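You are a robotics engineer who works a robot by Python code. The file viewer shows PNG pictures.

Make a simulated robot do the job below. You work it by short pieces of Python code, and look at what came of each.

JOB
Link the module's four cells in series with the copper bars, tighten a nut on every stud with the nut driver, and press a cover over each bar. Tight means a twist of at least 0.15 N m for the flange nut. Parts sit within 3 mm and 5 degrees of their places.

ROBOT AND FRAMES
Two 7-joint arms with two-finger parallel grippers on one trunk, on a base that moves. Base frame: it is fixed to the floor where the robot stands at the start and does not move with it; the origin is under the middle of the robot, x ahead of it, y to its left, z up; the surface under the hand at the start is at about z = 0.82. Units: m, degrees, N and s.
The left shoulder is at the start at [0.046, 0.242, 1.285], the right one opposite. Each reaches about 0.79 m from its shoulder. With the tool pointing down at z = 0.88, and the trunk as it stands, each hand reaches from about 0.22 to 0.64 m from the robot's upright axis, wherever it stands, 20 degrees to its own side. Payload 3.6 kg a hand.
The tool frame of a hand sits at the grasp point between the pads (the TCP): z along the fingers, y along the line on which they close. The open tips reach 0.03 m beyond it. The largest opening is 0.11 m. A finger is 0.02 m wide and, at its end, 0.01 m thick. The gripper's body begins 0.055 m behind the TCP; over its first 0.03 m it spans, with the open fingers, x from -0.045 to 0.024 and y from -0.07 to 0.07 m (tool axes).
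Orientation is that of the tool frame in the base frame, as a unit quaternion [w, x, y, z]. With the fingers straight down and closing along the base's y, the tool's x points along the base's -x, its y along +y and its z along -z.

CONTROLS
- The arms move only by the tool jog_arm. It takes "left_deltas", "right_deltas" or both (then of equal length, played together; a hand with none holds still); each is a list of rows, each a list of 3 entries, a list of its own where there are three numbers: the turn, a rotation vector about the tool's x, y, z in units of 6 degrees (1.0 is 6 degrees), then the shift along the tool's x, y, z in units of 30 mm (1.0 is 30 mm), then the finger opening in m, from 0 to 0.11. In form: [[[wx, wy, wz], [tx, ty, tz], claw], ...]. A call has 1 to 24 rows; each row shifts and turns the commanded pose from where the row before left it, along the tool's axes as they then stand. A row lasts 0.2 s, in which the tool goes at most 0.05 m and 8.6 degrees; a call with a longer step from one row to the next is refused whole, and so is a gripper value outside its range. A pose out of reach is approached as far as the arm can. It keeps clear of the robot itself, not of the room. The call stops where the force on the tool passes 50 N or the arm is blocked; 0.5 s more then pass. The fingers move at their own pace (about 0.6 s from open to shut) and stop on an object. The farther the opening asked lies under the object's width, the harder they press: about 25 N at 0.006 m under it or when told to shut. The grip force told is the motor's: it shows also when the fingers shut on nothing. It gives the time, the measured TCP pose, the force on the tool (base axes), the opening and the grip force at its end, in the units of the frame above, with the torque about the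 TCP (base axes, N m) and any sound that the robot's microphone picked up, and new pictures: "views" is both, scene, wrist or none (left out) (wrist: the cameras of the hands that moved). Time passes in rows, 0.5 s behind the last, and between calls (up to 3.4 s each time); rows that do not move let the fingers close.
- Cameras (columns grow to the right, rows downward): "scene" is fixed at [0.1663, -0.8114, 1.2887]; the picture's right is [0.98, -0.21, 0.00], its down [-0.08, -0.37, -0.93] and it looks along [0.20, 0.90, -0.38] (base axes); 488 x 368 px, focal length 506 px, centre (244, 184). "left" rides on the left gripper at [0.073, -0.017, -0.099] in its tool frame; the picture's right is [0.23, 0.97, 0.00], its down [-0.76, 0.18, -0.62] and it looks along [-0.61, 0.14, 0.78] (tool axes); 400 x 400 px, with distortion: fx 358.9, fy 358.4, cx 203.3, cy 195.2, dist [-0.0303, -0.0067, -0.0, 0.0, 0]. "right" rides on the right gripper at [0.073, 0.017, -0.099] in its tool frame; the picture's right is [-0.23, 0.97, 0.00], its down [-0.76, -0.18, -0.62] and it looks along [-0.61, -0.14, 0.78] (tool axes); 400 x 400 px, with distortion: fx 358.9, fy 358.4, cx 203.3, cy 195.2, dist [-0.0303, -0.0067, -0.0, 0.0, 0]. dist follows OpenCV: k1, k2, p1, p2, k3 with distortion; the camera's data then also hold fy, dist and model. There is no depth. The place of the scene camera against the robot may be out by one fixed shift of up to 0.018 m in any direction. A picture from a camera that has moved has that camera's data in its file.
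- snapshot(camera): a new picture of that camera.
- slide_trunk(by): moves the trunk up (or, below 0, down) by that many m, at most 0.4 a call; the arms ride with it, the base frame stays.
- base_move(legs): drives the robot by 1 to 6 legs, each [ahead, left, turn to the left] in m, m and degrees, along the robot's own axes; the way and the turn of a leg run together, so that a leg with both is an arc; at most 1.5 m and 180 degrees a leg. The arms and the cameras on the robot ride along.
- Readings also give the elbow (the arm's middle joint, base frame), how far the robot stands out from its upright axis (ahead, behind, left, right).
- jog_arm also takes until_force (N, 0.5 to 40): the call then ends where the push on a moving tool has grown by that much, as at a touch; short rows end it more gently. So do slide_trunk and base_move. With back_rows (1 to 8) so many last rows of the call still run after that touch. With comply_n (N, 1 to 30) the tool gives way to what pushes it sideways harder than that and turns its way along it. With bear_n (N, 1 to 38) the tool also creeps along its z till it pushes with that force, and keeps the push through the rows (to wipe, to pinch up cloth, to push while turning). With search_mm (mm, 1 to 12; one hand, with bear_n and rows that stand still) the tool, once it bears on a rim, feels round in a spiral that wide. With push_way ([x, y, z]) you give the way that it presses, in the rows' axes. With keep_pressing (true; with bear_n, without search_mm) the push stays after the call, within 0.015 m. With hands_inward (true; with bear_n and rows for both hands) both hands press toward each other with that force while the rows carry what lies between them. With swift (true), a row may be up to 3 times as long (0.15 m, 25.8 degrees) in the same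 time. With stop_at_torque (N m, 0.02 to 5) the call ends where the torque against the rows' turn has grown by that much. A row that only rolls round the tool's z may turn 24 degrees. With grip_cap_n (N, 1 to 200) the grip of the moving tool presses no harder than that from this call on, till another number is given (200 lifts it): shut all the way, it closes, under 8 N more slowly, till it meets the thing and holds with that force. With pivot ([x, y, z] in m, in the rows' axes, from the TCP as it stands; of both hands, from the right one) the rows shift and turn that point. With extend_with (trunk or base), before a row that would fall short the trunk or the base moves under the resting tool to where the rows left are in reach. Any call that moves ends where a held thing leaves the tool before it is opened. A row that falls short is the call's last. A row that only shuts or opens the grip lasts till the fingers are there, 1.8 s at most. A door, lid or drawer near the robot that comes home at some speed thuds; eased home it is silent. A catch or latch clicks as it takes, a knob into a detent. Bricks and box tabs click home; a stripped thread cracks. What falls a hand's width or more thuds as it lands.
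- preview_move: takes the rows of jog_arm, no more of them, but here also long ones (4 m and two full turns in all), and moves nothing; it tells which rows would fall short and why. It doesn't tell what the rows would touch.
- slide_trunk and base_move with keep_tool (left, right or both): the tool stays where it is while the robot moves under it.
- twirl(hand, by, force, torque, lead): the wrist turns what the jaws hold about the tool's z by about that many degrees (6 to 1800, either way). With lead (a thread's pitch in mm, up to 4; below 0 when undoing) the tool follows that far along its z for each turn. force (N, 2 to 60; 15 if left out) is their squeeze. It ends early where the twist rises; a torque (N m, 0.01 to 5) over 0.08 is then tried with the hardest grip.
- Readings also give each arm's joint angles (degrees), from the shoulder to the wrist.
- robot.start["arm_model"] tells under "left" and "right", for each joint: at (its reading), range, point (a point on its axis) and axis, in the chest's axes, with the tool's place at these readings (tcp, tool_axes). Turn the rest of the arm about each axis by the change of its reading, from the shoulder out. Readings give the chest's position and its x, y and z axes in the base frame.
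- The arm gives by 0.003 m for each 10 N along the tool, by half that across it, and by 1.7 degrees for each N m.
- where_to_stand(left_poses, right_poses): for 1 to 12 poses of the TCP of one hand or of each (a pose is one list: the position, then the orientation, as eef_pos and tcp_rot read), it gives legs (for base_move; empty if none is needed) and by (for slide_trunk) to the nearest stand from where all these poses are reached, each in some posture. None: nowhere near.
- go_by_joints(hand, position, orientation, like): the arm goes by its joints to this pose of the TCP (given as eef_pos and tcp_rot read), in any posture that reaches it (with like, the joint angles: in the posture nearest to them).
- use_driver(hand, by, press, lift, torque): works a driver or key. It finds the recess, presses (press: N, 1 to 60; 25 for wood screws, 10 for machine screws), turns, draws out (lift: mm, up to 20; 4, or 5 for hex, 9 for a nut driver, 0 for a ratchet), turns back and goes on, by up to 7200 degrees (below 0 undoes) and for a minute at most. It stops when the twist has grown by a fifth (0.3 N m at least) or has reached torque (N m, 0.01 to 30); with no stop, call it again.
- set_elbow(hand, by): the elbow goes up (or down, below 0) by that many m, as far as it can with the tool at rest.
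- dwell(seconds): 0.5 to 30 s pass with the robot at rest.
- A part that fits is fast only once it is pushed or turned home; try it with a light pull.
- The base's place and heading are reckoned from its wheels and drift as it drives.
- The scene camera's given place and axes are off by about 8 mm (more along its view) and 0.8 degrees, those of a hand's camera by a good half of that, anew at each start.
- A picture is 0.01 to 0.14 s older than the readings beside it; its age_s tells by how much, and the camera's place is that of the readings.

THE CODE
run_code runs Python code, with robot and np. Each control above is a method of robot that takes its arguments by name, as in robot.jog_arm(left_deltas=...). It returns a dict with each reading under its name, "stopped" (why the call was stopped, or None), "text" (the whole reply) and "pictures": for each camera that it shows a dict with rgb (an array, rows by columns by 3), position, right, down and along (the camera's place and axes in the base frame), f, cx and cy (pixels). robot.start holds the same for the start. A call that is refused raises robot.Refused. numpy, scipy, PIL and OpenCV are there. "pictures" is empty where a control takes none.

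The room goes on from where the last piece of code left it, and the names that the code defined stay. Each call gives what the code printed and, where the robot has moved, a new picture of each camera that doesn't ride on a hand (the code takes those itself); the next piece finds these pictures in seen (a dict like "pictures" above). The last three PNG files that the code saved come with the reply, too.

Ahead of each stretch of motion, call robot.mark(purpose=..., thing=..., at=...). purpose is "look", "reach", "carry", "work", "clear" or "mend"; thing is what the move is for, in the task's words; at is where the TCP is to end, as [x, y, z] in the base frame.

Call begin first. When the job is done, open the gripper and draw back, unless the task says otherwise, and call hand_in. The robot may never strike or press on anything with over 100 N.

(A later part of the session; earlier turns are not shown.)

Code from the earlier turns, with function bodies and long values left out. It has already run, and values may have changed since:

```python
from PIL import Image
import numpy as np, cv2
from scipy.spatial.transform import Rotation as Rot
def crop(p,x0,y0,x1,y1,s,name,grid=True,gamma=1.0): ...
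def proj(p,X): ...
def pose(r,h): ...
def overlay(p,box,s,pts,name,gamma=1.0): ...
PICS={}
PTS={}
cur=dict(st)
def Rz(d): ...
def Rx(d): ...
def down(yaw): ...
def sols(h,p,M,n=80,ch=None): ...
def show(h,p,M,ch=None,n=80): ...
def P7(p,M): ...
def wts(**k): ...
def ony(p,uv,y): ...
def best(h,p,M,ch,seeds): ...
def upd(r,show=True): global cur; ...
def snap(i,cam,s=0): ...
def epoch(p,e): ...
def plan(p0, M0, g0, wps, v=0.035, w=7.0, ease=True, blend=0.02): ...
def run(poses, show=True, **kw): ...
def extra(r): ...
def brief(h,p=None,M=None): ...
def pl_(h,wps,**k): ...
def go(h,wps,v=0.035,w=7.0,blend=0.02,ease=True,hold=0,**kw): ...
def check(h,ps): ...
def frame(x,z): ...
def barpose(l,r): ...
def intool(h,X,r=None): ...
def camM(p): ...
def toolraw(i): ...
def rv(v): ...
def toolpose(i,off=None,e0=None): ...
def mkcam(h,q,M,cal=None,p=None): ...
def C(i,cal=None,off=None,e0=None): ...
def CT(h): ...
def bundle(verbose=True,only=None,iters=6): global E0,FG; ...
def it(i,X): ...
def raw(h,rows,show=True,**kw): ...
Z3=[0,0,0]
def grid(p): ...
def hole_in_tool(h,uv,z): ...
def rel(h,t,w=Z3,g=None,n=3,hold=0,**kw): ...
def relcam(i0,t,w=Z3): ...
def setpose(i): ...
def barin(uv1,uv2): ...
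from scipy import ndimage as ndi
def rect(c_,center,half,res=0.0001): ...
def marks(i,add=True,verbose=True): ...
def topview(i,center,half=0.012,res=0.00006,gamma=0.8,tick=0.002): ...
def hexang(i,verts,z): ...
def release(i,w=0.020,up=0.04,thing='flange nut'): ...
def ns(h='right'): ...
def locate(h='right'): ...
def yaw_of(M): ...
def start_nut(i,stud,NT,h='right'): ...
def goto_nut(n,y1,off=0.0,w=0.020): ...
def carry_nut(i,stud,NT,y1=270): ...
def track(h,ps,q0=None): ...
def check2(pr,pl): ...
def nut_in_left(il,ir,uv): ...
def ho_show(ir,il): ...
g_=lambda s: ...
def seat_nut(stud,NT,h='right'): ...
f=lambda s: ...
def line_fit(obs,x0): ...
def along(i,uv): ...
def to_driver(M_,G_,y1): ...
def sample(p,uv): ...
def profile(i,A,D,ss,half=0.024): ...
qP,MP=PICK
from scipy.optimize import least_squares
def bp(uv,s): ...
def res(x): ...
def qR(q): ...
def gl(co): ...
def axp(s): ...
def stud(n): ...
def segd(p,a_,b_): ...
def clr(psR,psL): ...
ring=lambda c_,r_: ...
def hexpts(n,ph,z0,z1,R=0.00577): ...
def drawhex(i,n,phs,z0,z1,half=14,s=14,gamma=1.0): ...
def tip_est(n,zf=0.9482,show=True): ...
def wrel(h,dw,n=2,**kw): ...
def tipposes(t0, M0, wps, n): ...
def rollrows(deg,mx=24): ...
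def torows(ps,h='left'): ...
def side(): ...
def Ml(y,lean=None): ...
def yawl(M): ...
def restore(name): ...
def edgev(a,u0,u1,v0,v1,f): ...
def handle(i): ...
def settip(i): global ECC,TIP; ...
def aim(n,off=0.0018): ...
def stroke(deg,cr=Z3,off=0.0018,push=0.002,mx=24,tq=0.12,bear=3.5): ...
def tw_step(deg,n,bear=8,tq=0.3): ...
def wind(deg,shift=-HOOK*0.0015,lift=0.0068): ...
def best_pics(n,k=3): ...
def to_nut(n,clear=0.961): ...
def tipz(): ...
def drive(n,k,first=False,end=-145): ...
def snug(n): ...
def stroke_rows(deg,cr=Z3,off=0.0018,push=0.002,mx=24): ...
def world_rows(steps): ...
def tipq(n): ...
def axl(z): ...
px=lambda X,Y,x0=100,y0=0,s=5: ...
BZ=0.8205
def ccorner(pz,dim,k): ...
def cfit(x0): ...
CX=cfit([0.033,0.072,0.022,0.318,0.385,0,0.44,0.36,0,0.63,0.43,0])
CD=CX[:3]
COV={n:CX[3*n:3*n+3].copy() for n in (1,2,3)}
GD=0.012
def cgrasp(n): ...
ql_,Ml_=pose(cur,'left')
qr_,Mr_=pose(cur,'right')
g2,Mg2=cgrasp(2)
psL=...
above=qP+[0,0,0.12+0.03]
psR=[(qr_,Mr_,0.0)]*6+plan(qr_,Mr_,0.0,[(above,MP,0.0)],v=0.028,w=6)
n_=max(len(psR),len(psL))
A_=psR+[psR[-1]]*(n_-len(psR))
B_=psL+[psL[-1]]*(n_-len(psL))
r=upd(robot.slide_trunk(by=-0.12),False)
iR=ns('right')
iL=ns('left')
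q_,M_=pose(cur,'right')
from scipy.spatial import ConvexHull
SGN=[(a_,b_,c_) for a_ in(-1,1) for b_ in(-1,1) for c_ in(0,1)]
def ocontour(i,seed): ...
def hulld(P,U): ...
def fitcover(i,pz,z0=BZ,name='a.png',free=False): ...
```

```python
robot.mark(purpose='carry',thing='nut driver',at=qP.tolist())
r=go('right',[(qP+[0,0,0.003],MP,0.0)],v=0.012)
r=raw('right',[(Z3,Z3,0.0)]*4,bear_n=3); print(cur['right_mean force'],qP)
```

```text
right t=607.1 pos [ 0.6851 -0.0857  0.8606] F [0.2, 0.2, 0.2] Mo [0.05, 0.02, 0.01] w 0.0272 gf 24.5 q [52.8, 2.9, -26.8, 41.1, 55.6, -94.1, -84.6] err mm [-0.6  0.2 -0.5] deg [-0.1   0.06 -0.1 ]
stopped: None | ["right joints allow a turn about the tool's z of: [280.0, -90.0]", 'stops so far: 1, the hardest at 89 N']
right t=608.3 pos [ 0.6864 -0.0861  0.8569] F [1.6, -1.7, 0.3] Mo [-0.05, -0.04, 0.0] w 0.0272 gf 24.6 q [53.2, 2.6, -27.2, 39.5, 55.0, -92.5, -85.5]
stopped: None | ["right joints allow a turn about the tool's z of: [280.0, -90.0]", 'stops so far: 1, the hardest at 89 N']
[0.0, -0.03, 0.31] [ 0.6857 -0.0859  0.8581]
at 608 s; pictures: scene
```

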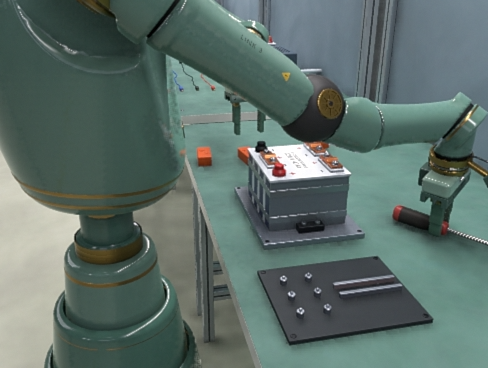

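```python
qr_,Mr_=pose(cur,'right'); ql_,Ml_=pose(cur,'left'); g2,Mg2=cgrasp(2)
PV2=np.array([0.45,-0.23,1.03]); MV2=Rx(38)@down(90)
psR=[(qr_,Mr_,0.038)]*2+plan(qr_,Mr_,0.038,[(qr_-Mr_[:,2]*0.07,Mr_,0.038),(PV2,MV2,0.09)],v=0.03,w=7,blend=0.02)
psL=[(ql_,Ml_,0.052)]*8+plan(ql_,Ml_,0.052,[(g2,Mg2,0.046)],v=0.016)
check2(psR,psL); print(track('right',psR))
robot.mark(purpose='clear',thing='nut driver',at=PV2.tolist())
r=run({'right':psR})
robot.mark(purpose='reach',thing='cover',at=g2.tolist())
r=run({'left':psL[8:]})
iL=ns('left'); iR=ns('right'); snap('S12','scene'); print(iL,iR)
overlay(C(iL),(0,0,400,400),2,[ccorner(COV[2],CD,k) for k in SGN],'b.png'); crop(PICS[iR][1],40,40,340,240,3,'a.png')
Image.fromarray(np.hstack([crop(PICS[k][1],380,180,488,270,5,'c.png') for k in('S9','S12')])).save('c.png')
```

```text
every row is in reach
(array([  11.,   40.,    9.,  115.,  137., -137.,  -11.]), 'maxstep', 11, 'margin', 14, 'err', 0)
right t=612.5 pos [ 0.4512 -0.2305  1.0314] F [0.0, -0.3, -0.8] Mo [0.02, 0.0, 0.0] w 0.0901 gf 0.0 q [10.2, 45.9, 4.9, 114.5, 133.3, -126.4, -17.5] err mm [ 1.2 -0.5  1.4] deg [ 0.05 -0.16  0.2 ]
stopped: None | ["right joints allow a turn about the tool's z of: [220.0, -180.0]", 'stops so far: 1, the hardest at 89 N']
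left t=614.2 pos [0.4315 0.3578 0.8614] F [-1.0, 1.0, 0.2] Mo [-0.01, -0.02, 0.01] w 0.0462 gf 0.1 q [63.8, 60.5, -99.3, 113.8, -142.4, 76.3, -40.8] err mm [-0.5  1.2 -0.9] deg [-0.05 -0.41  0.28]
stopped: None | ["left joints allow a turn about the tool's z of: [150.0, -240.0]", 'stops so far: 1, the hardest at 89 N']
L216 R217
at 614 s; pictures: scene, b.png, a.png, c.png
```

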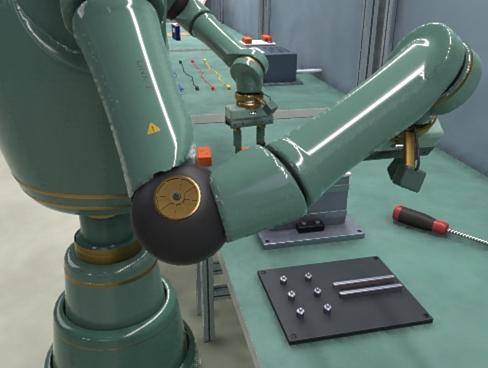

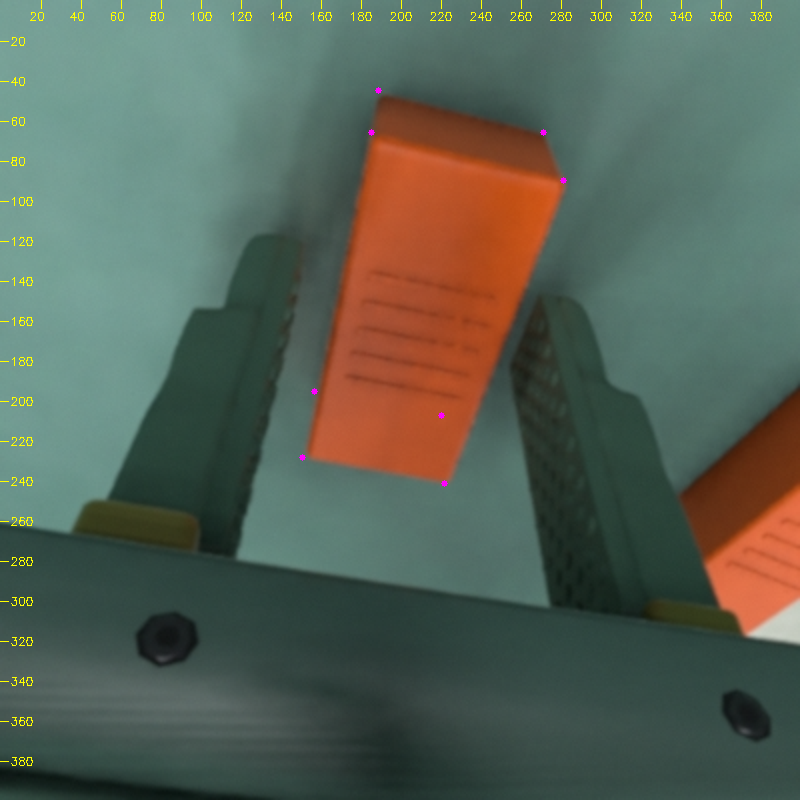

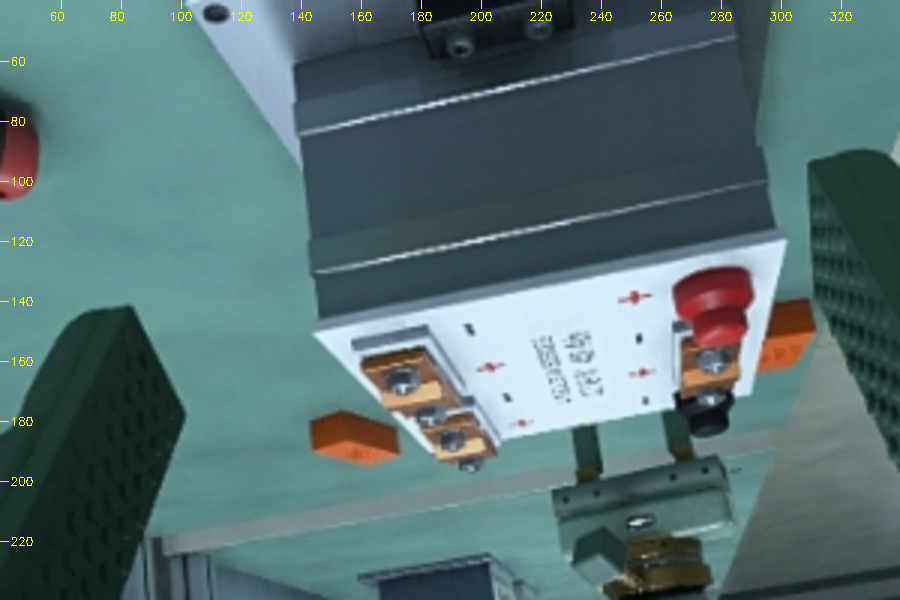

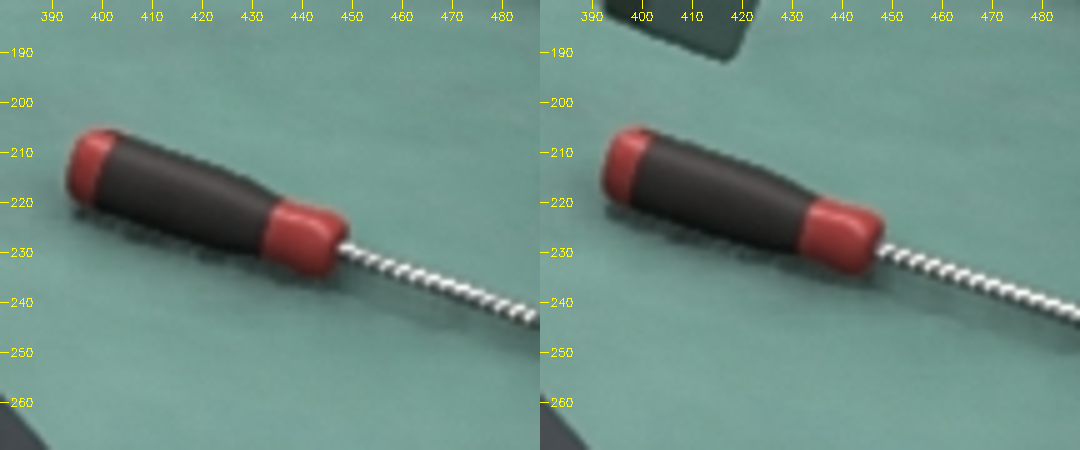

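```python
r=raw('left',[(Z3,Z3,0.0)],grip_cap_n=8)
r=raw('left',[(Z3,Z3,0.0)],grip_cap_n=200)
iL=ns('left'); print(iL)
COV[2]=fitcover(iL,COV[2])
def intool(i,pz,z0=BZ):
    q_,M_=toolpose(i); return M_.T@(np.array([pz[0],pz[1],z0])-q_), M_.T@Rz(pz[2])
CT_p,CT_M=intool(iL,COV[2]); print(np.round(CT_p*1000,1),CT_M)
# plinth outline from earlier close pictures
print([(k,np.round(v,4)) for k,v in PTS.items() if k.startswith(('plus','min'))])
```

```text
left t=615.6 pos [0.432  0.358  0.8617] F [0.1, 0.8, 0.0] Mo [0.01, 0.01, 0.03] w 0.0329 gf 7.1 q [63.8, 60.5, -99.2, 113.7, -142.2, 76.4, -40.9]
stopped: None | ["left joints allow a turn about the tool's z of: [150.0, -240.0]", 'stops so far: 1, the hardest at 89 N']
left t=616.2 pos [0.4334 0.3569 0.8616] F [0.0, -0.7, -0.2] Mo [-0.02, 0.04, -0.01] w 0.0322 gf 25.2 q [63.8, 60.3, -99.2, 113.6, -142.3, 76.4, -40.8]
stopped: None | ["left joints allow a turn about the tool's z of: [150.0, -240.0]", 'stops so far: 1, the hardest at 89 N']
L218
L218 [0.4326 0.3572 9.8219] med res 0.47 mean 0.42 252
[ 0.4  0.2 41.6] [[-0.0113 -0.9999 -0.0006]
 [-0.9999  0.0113 -0.0063]
 [ 0.0063  0.0005 -1.    ]]
[('plus1', array([ 0.4238, -0.0111,  0.9325])), ('plus3', array([0.4237, 0.0729, 0.9324])), ('plus4', array([0.4798, 0.115 , 0.9324])), ('min3', array([0.4798, 0.073 , 0.9324])), ('min4', array([0.4237, 0.1148, 0.9324])), ('plus2', array([0.48  , 0.031 , 0.9324])), ('min1', array([ 0.48  , -0.011 ,  0.9324])), ('min2', array([0.4239, 0.0309, 0.9324]))]
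at 616 s; pictures: scene, a.png
```

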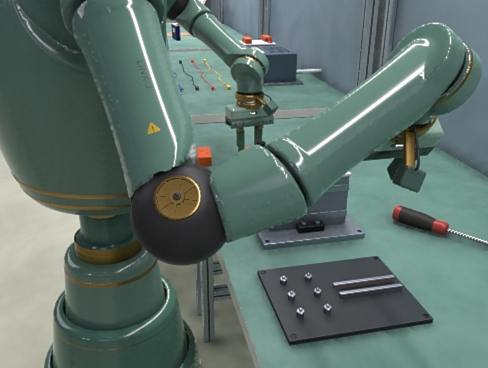

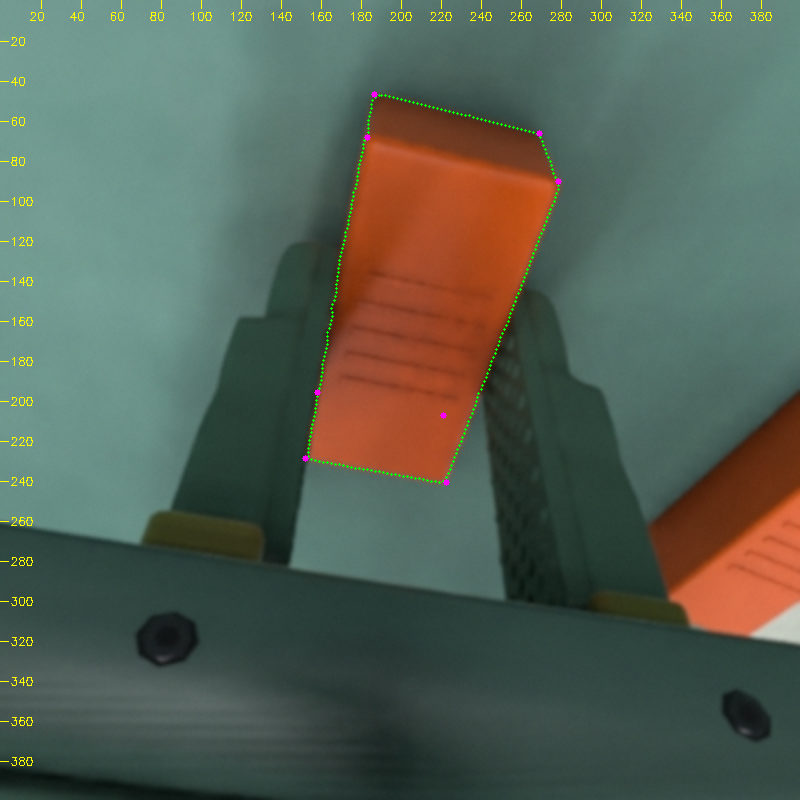

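```python
LZ=0.9324
def barc(b): return (PTS[b+'1t']+PTS[b+'2t'])[:2]/2
def place_pose(b,hz):
    M=CT_M.T.copy(); yaw=yaw_of(M); M=down(yaw)
    return np.array([*barc(b),LZ+hz])-M@CT_p,M
def cov_err(b,name='a.png'):
    iL=ns('left'); iR=ns('right'); m2=marksL(iL,verbose=False); m1=marks(iR,verbose=False); bundle(False,iters=2)
    q_,M_=toolpose(iL); p_=q_+M_@CT_p; R_=M_@CT_M; th=np.degrees(np.arctan2(R_[1,0],R_[0,0]))
    e=np.array([*barc(b),LZ])-p_; print(iL,iR,len(m2),len(m1),'need mm',np.round(e*1000,1),'yaw',round(th,2),'tilt',np.round(np.degrees(R_[:2,2]),2))
    K=[p_+R_@np.array([k[0]*CD[0]/2,k[1]*CD[1]/2,k[2]*CD[2]]) for k in SGN]
    Pl=[np.array([*barc(b),z])+[a_*0.0125,b_*0.0335,0] for a_ in(-1,1) for b_ in(-1,1) for z in(LZ,0.9387)]
    ims=[]; u,v=np.round(proj(C(iR),np.array([*barc(b),0.95]))).astype(int)
    for i,box,s in((iL,(130,0,330,160),4),(iR,(u-32,v-32,u+32,v+32),10)):
        A=crop(PICS[i][1],*box,s,name)
        for S,col in((K,(255,0,255)),(Pl,(0,255,0))):
            for X in S: cv2.circle(A,tuple(int(x) for x in (proj(C(i),X)-box[:2]+0.5)*s),2,col,-1)
        ims.append(A)
    Image.fromarray(np.hstack(ims)).save(name); return e,th
def carry_cover(b,via):
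    q_,M_=pose(cur,'left'); P,M=place_pose(b,0.023)
    ps=pl_('left',[(q_+[0,0,0.05],M_,0.0),(via,M,0.0),(P+[0,0.02,0.022],M,0.0),(P,M,0.0)],v=0.035,w=6,blend=0.025)
    print(track('left',ps),'min clearance over module',min([round(float((x[0]+x[1]@CT_p)[2]),3) for x in ps if x[0][1]<0.19]))
    robot.mark(purpose='carry',thing='cover',at=place_pose(b,0)[0].tolist())
    return run({'left':ps})
r=carry_cover('B',np.array([0.46,0.23,1.02]))
e_,th=cov_err('B')
```

```text
(array([  82.,    1.,  -93.,   84., -134.,  103.,  -40.]), 'maxstep', 7, 'margin', 20, 'err', 0) min clearance over module 0.955
left t=619.6 pos [0.5034 0.0092 0.9978] F [0.5, -0.4, 0.0] Mo [0.03, 0.01, 0.01] w 0.0322 gf 25.2 q [82.7, 1.4, -93.6, 84.1, -132.9, 102.3, -39.2] err mm [-1.8 -1.2  0.8] deg [-0.4   0.08 -0.  ]
stopped: None | ["left joints allow a turn about the tool's z of: [140.0, -230.0]", 'stops so far: 1, the hardest at 89 N']
L219 R220 3 5 need mm [  1.7   2.5 -23.2] yaw 0.02 tilt [0.37 0.37]
at 620 s; pictures: scene, a.png
```

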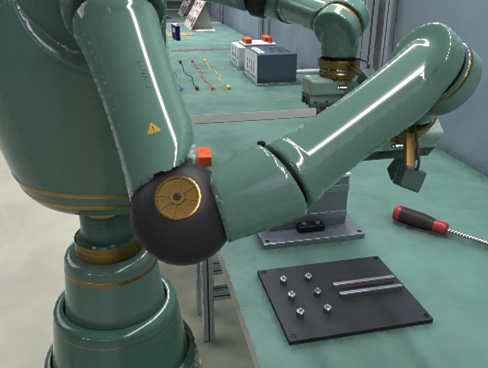

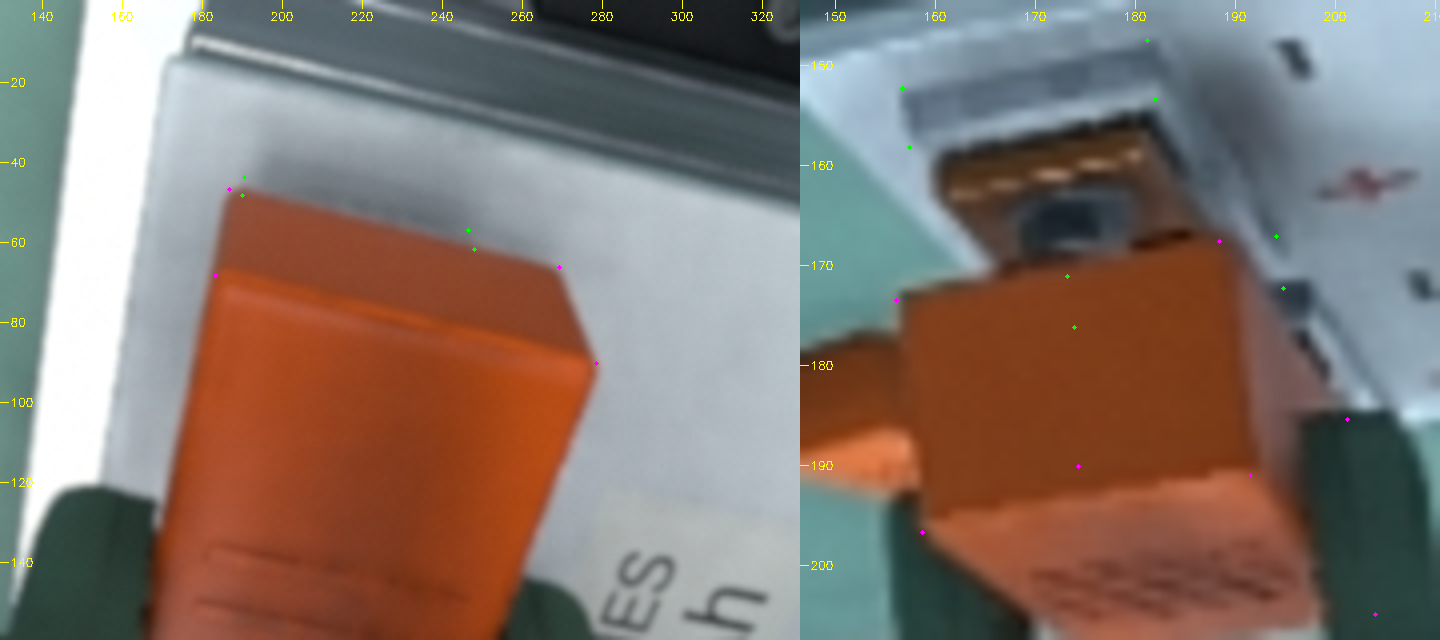

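```python
q_,M_=pose(cur,'left'); Mfix=Rot.from_rotvec(np.radians([0.3,-0.3,0])).as_matrix()@M_
r=go('left',[(q_+[e_[0],e_[1],-0.005],Mfix,0.0),(q_+[e_[0],e_[1],-0.0135],Mfix,0.0)],v=0.007,blend=0.002)
e_,th=cov_err('B')
```

```text
left t=620.7 pos [0.5058 0.0133 0.9846] F [-0.7, -0.7, 0.0] Mo [-0.04, 0.01, -0.02] w 0.0322 gf 24.6 q [81.7, 1.7, -94.6, 83.6, -133.7, 101.0, -38.9] err mm [0.7 1.6 0.3] deg [ 0.34 -0.35  0.  ]
stopped: None | ["left joints allow a turn about the tool's z of: [140.0, -230.0]", 'stops so far: 1, the hardest at 89 N']
L221 R222 2 5 need mm [ -0.9  -2.  -10.1] yaw 0.03 tilt [-0.2  -0.14]
at 621 s; pictures: scene, a.png
```

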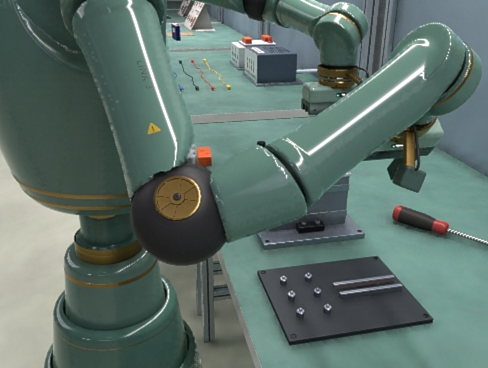

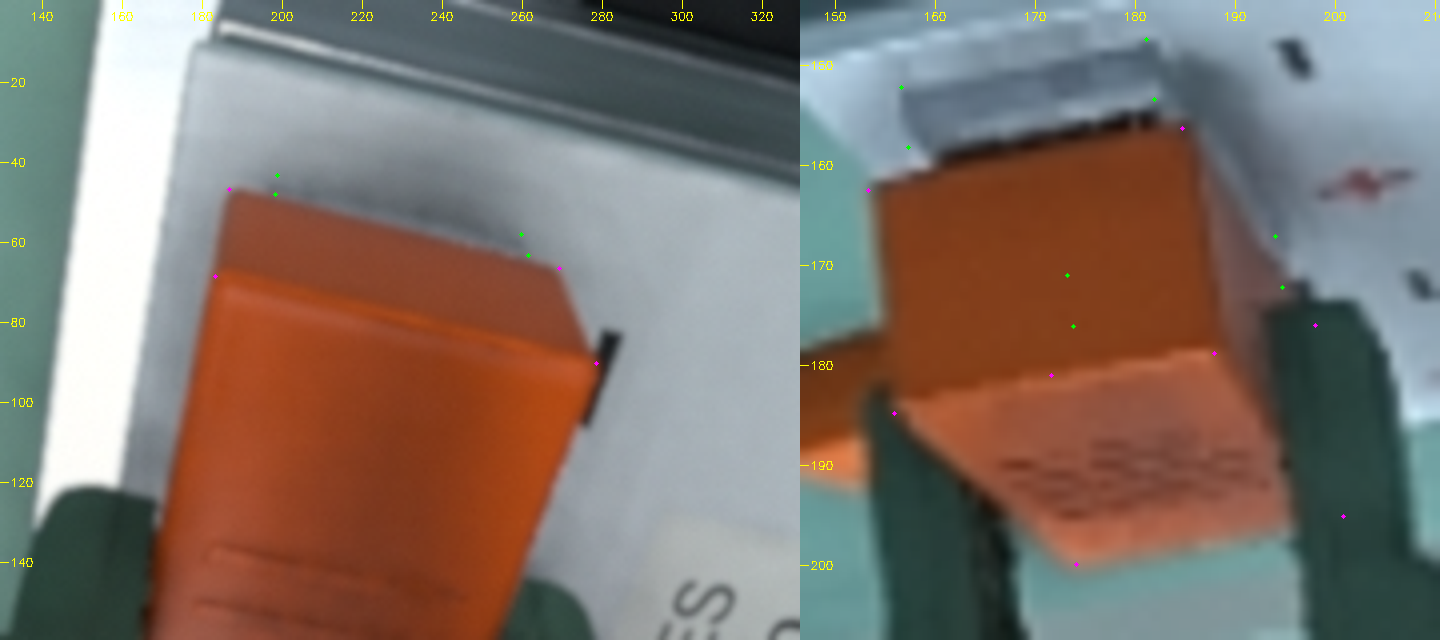

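```python
r=wrel('left',[e_[0]*0.8,e_[1]*0.8,-0.0015])
e_,th=cov_err('B')
```

```text
left t=621.4 pos [0.5059 0.0107 0.9828] F [0.5, -0.9, -1.2] Mo [0.01, 0.0, -0.04] w 0.0322 gf 24.5 q [81.5, 1.4, -94.7, 83.2, -133.8, 100.8, -38.9]
stopped: None | ["left joints allow a turn about the tool's z of: [140.0, -230.0]", 'stops so far: 1, the hardest at 89 N']
L223 R224 2 5 need mm [-1.1 -0.4 -8.4] yaw 0.03 tilt [-0.13 -0.16]
at 621 s; pictures: scene, a.png
```

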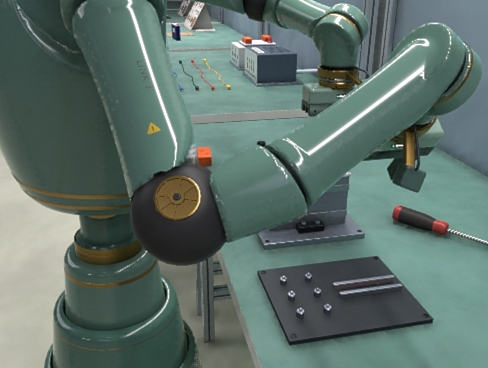

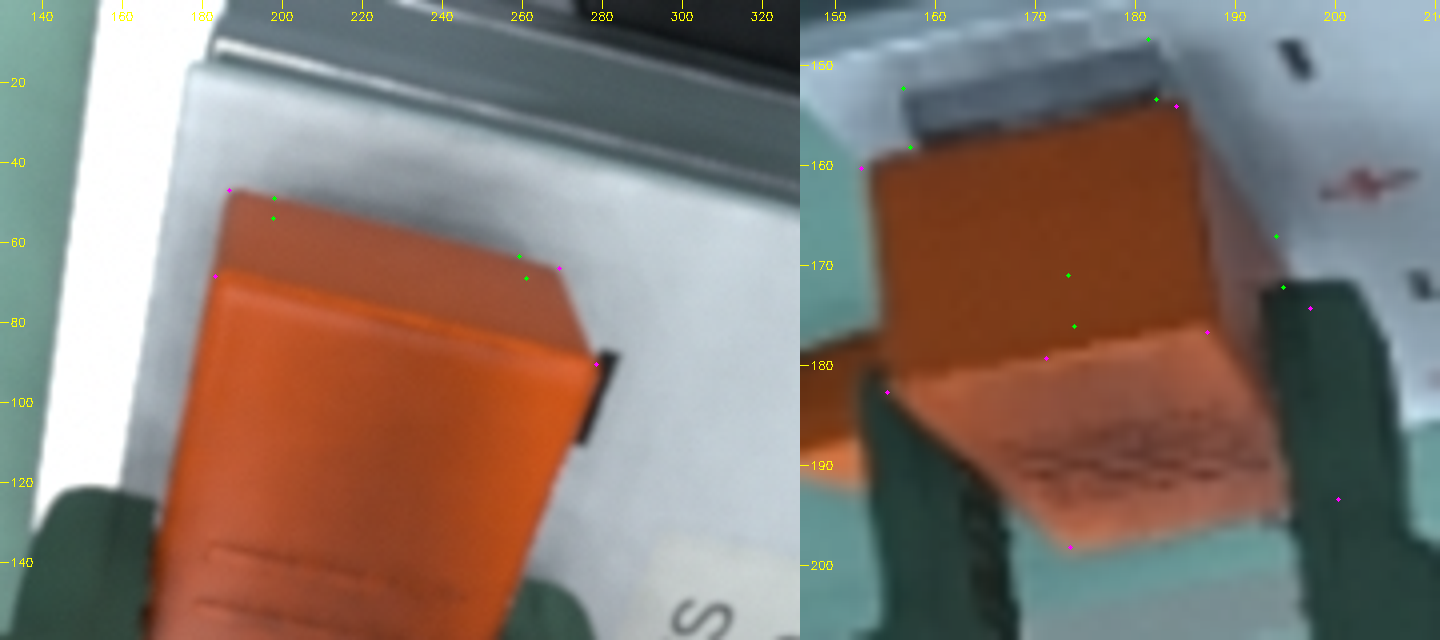

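```python
q_,M_=pose(cur,'left')
robot.mark(purpose='work',thing='cover',at=place_pose('B',0)[0].tolist())
r=raw('left',[(Z3,M_.T@np.array([-0.0008,-0.0003,0]),0.0)]+[(Z3,Z3,0.0)]*6,bear_n=5); print(cur['left_mean force'])
e_,th=cov_err('B')
```

```text
left t=622.9 pos [0.5045 0.0108 0.9758] F [-0.2, 1.9, 7.0] Mo [-0.01, 0.02, -0.02] w 0.0322 gf 24.2 q [80.7, 1.3, -95.0, 82.7, -134.1, 100.0, -38.7]
stopped: None | ["left joints allow a turn about the tool's z of: [140.0, -230.0]", 'heard: snap', 'stops so far: 1, the hardest at 89 N']
[0.1, 1.18, 1.99]
L225 R226 2 5 need mm [ 0.3 -0.  -1.5] yaw 0.01 tilt [-0.08  0.04]
at 623 s; pictures: scene, a.png
```

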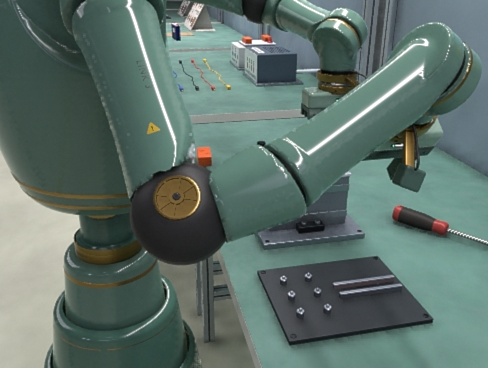

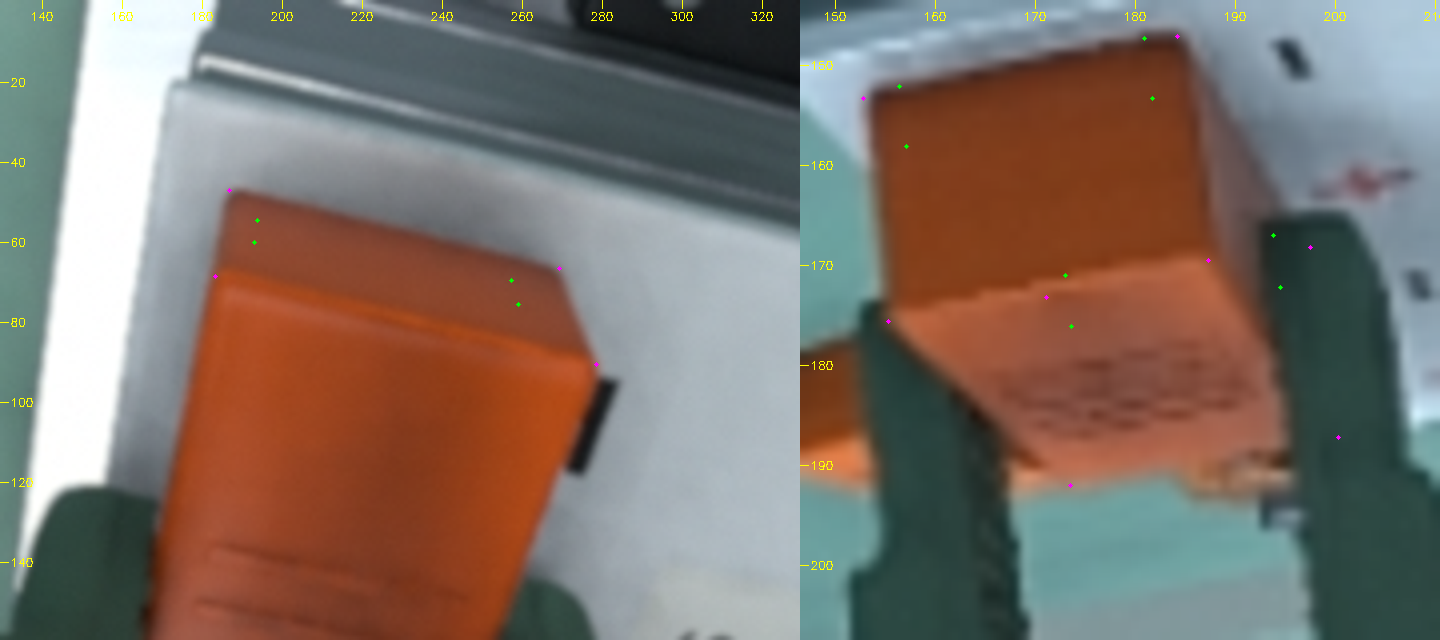

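```python
r=raw('left',[(Z3,Z3,0.0)]*4,bear_n=15); print(cur['left_mean force'])
e_,th=cov_err('B')
```

```text
left t=623.9 pos [0.5044 0.0108 0.9758] F [-0.7, 3.6, 16.4] Mo [0.03, 0.1, -0.04] w 0.0322 gf 24.2 q [80.7, 1.2, -95.1, 82.6, -134.0, 99.9, -38.8]
stopped: None | ["left joints allow a turn about the tool's z of: [140.0, -220.0]", 'stops so far: 1, the hardest at 89 N']
[-0.01, 2.83, 12.45]
L227 R228 2 4 need mm [ 0.3 -0.  -1.5] yaw 0.01 tilt [-0.09  0.04]
at 624 s; pictures: scene, a.png
```

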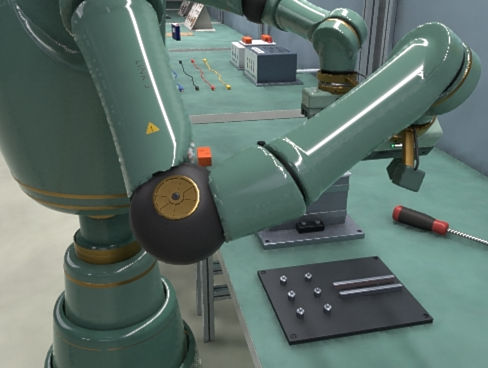

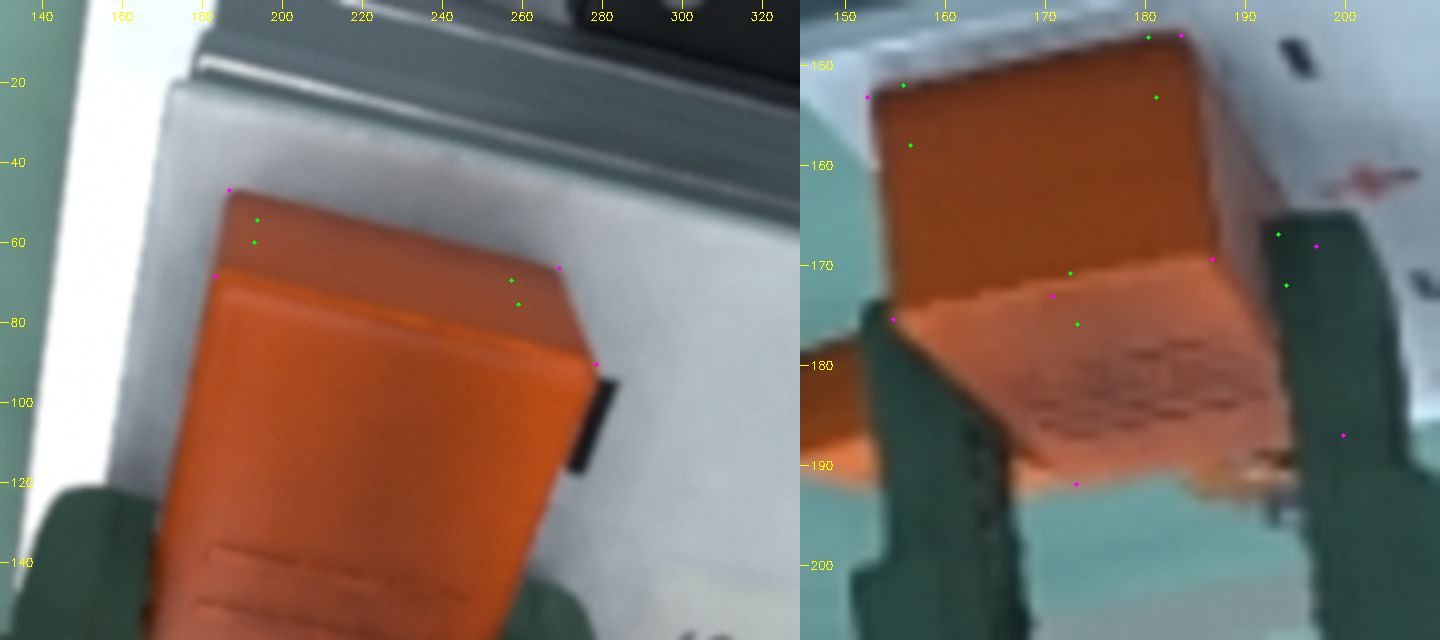

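```python
def leave_to(n):
    q_,M_=pose(cur,'left'); rl=max(cur['left_wrist_force'][2]-2,0)*0.00028
    robot.mark(purpose='clear',thing='cover',at=(q_+[0,0,0.05]).tolist())
    q1=q_+[0,0,rl]; ps=[(q1,M_,0.0),(q1,M_,0.046),(q1,M_,0.046)]
    if n is None: return q1,M_,ps
    r=run({'left':ps+plan(q1,M_,0.046,[(q1+[0,0,0.012],M_,0.046)],ease=False)},False); assert not r['stopped']
    g,Mg=cgrasp(n); q_,M_=pose(cur,'left')
    ps=pl_('left',[(q_+[0,0,0.03],M_,0.048),(np.array([(q_[0]+g[0])/2,0.22,1.01]),M_,0.052),(g+[0,0,0.055],Mg,0.052)],v=0.038,w=6,blend=0.025)
    robot.mark(purpose='reach',thing='cover',at=g.tolist())
    print(track('left',ps+[(g,Mg,0)]))
    return run({'left':ps})
g3,Mg3=cgrasp(3); check('left',pl_('left',[(np.array([0.57,0.22,1.01]),down(100),0.05),(g3+[0,0,0.055],Mg3,0.05),(g3,Mg3,0.05)]))
```

```text
left 17 every row is in reach
at 624 s; pictures: scene
```

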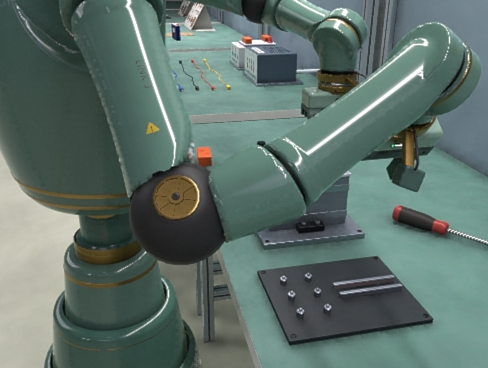

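```python
def let_go(up=0.035):
    q_,M_=pose(cur,'left'); rl=max(cur['left_wrist_force'][2]-2,0)*0.00028
    robot.mark(purpose='clear',thing='cover',at=(q_+[0,0,up]).tolist())
    q1=q_+[0,0,rl]; ps=[(q1,M_,0.0),(q1,M_,0.046),(q1,M_,0.046)]
    r=run({'left':ps+plan(q1,M_,0.046,[(q1+[0,0,up],M_,0.046)],v=0.02)}); assert not r['stopped']
def hover_cover(n):
    g,Mg=cgrasp(n); q_,M_=pose(cur,'left')
    ps=pl_('left',[(np.array([(q_[0]+g[0])/2,0.22,1.01]),M_,0.052),(g+[0,0,0.055],Mg,0.052)],v=0.038,w=6,blend=0.03)
    robot.mark(purpose='reach',thing='cover',at=g.tolist())
    r=run({'left':ps}); assert not r['stopped']
    i=ns('left'); COV[n]=fitcover(i,COV[n])
let_go(); iB=ns('left'); marksL(iB); bundle(False,iters=1)
print(fitcover(iB,np.array([*barc('B'),0.]),z0=LZ+0.001,name='b.png'),barc('B'))
CD=np.array([0.0322,0.0724,0.0231])
hover_cover(3)
```

```text
left t=625.9 pos [0.5052 0.0092 1.0101] F [-0.3, 0.5, -0.2] Mo [-0.02, 0.0, 0.0] w 0.0464 gf 0.1 q [84.6, 1.7, -93.7, 85.0, -131.8, 102.8, -38.7] err mm [ 0.8 -1.6 -4.7] deg [ 0.08 -0.08  0.08]
stopped: None | ["left joints allow a turn about the tool's z of: [140.0, -230.0]", 'stops so far: 1, the hardest at 89 N']
L229 {'plus1': [371.9, 103.4], 'plus4': [207.8, 251.2], 'min1': [266.9, 78.4], 'min2': [335.7, 169.8], 'min3': [223.1, 206.5]}
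L229 [ 0.5049  0.0101 -0.7719] med res 0.81 mean 0.81 327
[ 0.5049  0.0101 -0.7719] [0.505  0.0101]
left t=629.2 pos [0.6383 0.4362 0.9179] F [0.5, -0.1, -0.1] Mo [-0.01, 0.0, 0.01] w 0.0526 gf 0.1 q [76.4, 42.0, -93.1, 60.4, -118.5, 84.0, -75.1] err mm [-0.7  2.5  0.6] deg [-0.15  0.39  0.02]
stopped: None | ["left joints allow a turn about the tool's z of: [100.0, -260.0]", 'stops so far: 1, the hardest at 89 N']
L230 [ 0.6409  0.4338 19.2543] med res 0.31 mean 0.26 203
at 629 s; pictures: scene, b.png, a.png
```

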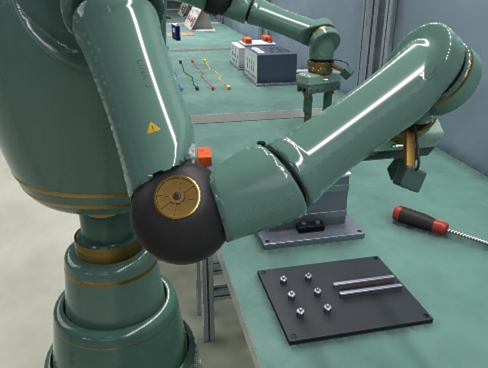

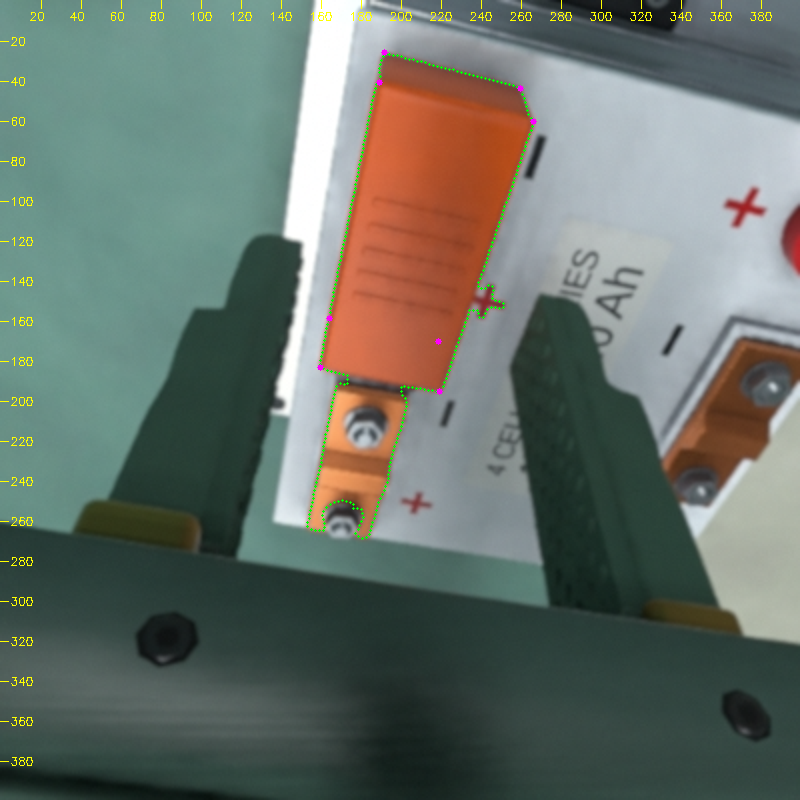

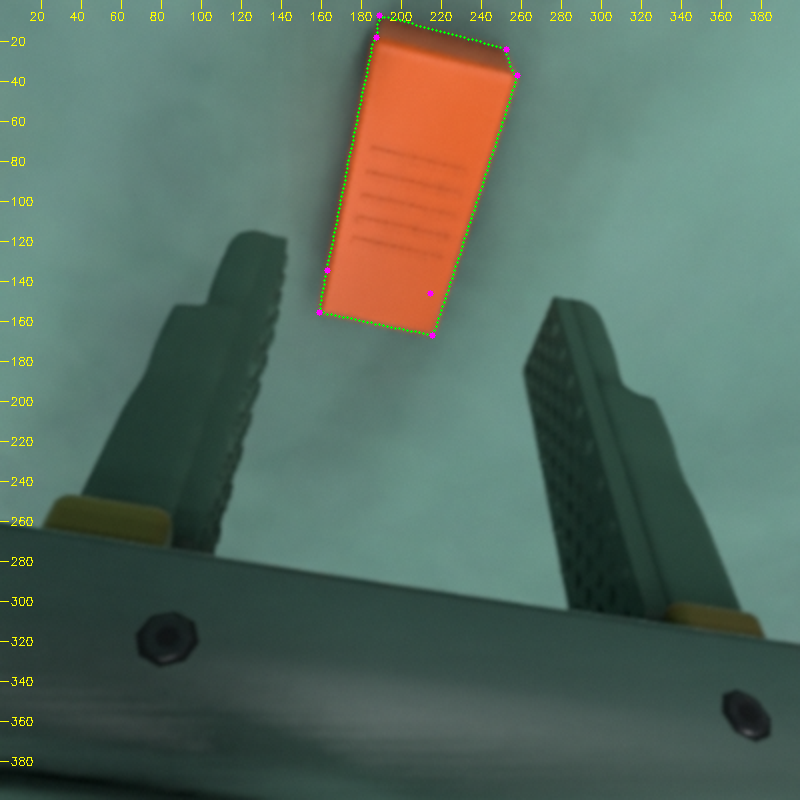

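```python
def pick_cover(n):
    global CT_p,CT_M
    g,Mg=cgrasp(n); r=go('left',[(g,Mg,0.046)],v=0.016); assert not r['stopped']
    r=raw('left',[(Z3,Z3,0.0)],False,grip_cap_n=8); r=raw('left',[(Z3,Z3,0.0)],grip_cap_n=200)
    assert 0.030<cur['left_grip_width']<0.034
    i=ns('left'); COV[n]=fitcover(i,COV[n],name='b.png'); CT_p,CT_M=intool(i,COV[n]); print(np.round(CT_p*1000,1),np.round(CT_M[0],3))
pick_cover(3)
def carry_cover(b,via,hz=0.023):
    q_,M_=pose(cur,'left'); P,M=place_pose(b,hz)
    ps=pl_('left',[(q_+[0,0,0.05],M_,0.0),(via,M,0.0),(P+[0,0.015,0.022],M,0.0),(P,M,0.0)],v=0.035,w=6,blend=0.025)
    print('min bottom height over module',min([round(float((x[0]+x[1]@CT_p)[2]),3) for x in ps if x[0][1]<0.19]))
    robot.mark(purpose='carry',thing='cover',at=place_pose(b,0)[0].tolist())
    return run({'left':ps})
r=carry_cover('C',np.array([0.55,0.25,1.02]),0.026)
e_,th=cov_err('C')
```

```text
left t=630.5 pos [0.6408 0.4331 0.8618] F [-0.6, -0.5, 0.1] Mo [-0.02, 0.01, -0.01] w 0.0463 gf 0.1 q [70.2, 36.3, -91.8, 50.2, -117.0, 76.7, -77.0] err mm [-0.1 -0.7 -0.5] deg [ 0.31 -0.36 -0.13]
stopped: None | ["left joints allow a turn about the tool's z of: [90.0, -260.0]", 'stops so far: 1, the hardest at 89 N']
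left t=633.2 pos [0.6411 0.4335 0.8623] F [-0.9, -0.9, 0.2] Mo [0.01, -0.05, 0.0] w 0.0322 gf 24.3 q [70.3, 36.2, -91.8, 49.9, -116.9, 76.9, -77.3]
stopped: None | ["left joints allow a turn about the tool's z of: [90.0, -260.0]", 'stops so far: 1, the hardest at 89 N']
L231 [ 0.6407  0.4348 19.738 ] med res 0.42 mean 0.06 251
[-1.   0.2 41.2] [-0.008 -1.    -0.002]
min bottom height over module 0.958
left t=636.7 pos [0.5048 0.093  0.9971] F [0.3, -1.0, 0.0] Mo [-0.02, 0.01, 0.02] w 0.0322 gf 24.1 q [84.2, 16.2, -95.1, 97.6, -131.9, 101.0, -39.4] err mm [-0.1 -0.1 -2.5] deg [ 0.16  0.16 -0.02]
stopped: None | ["left joints allow a turn about the tool's z of: [140.0, -230.0]", 'stops so far: 1, the hardest at 89 N']
L232 R233 2 4 need mm [  0.    0.5 -23.2] yaw 0.09 tilt [ 0.43 -0.07]
at 637 s; pictures: scene, b.png, a.png
```

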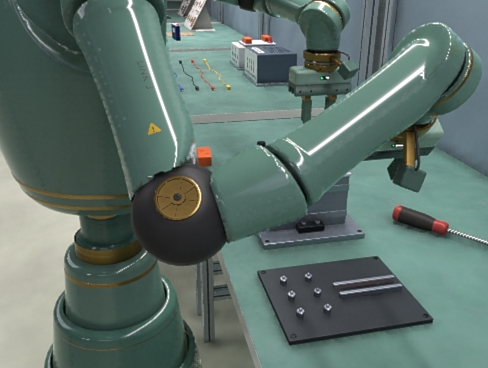

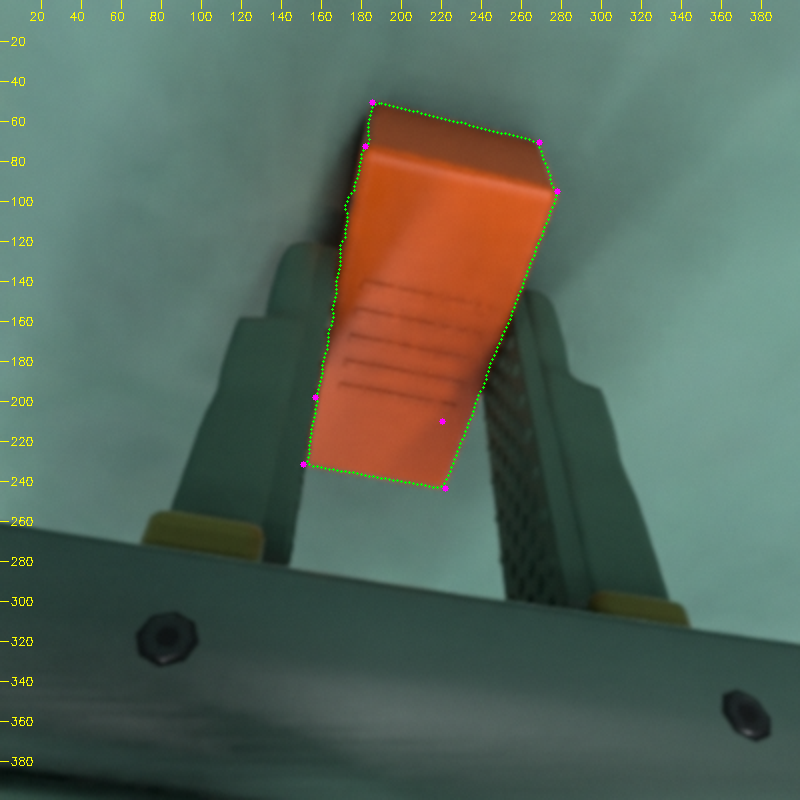

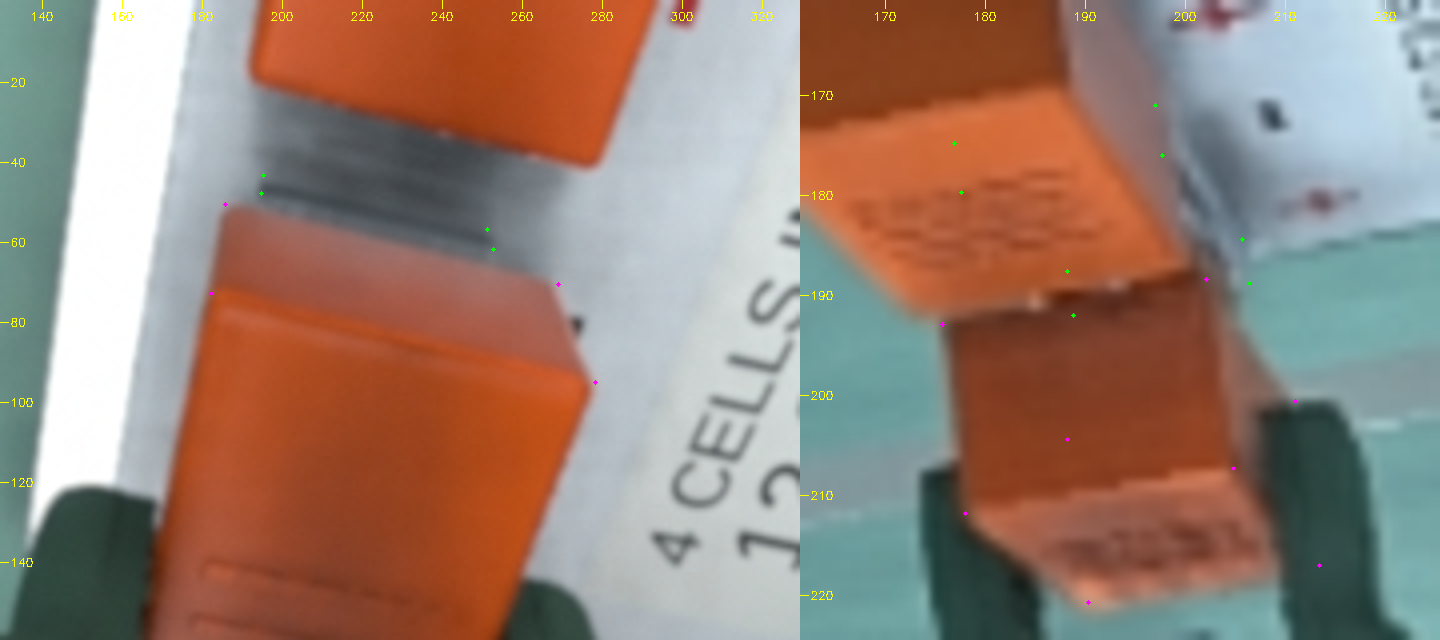

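```python
q_,M_=pose(cur,'left')
r=go('left',[(q_+[e_[0]-0.0003,e_[1]*0.6,-0.014],M_,0.0)],v=0.008)
e_,th=cov_err('C')
```

```text
left t=637.8 pos [0.5048 0.092  0.9835] F [0.6, 0.0, -0.8] Mo [0.01, 0.0, -0.01] w 0.0322 gf 24.0 q [82.7, 15.9, -95.9, 96.7, -132.8, 99.5, -39.0] err mm [ 0.3 -1.3  0.4] deg [ 0.08 -0.08 -0.  ]
stopped: None | ["left joints allow a turn about the tool's z of: [140.0, -230.0]", 'stops so far: 1, the hardest at 89 N']
L234 R235 1 4 need mm [ 0.   1.3 -9.5] yaw 0.02 tilt [ 0.32 -0.07]
at 638 s; pictures: scene, a.png
```

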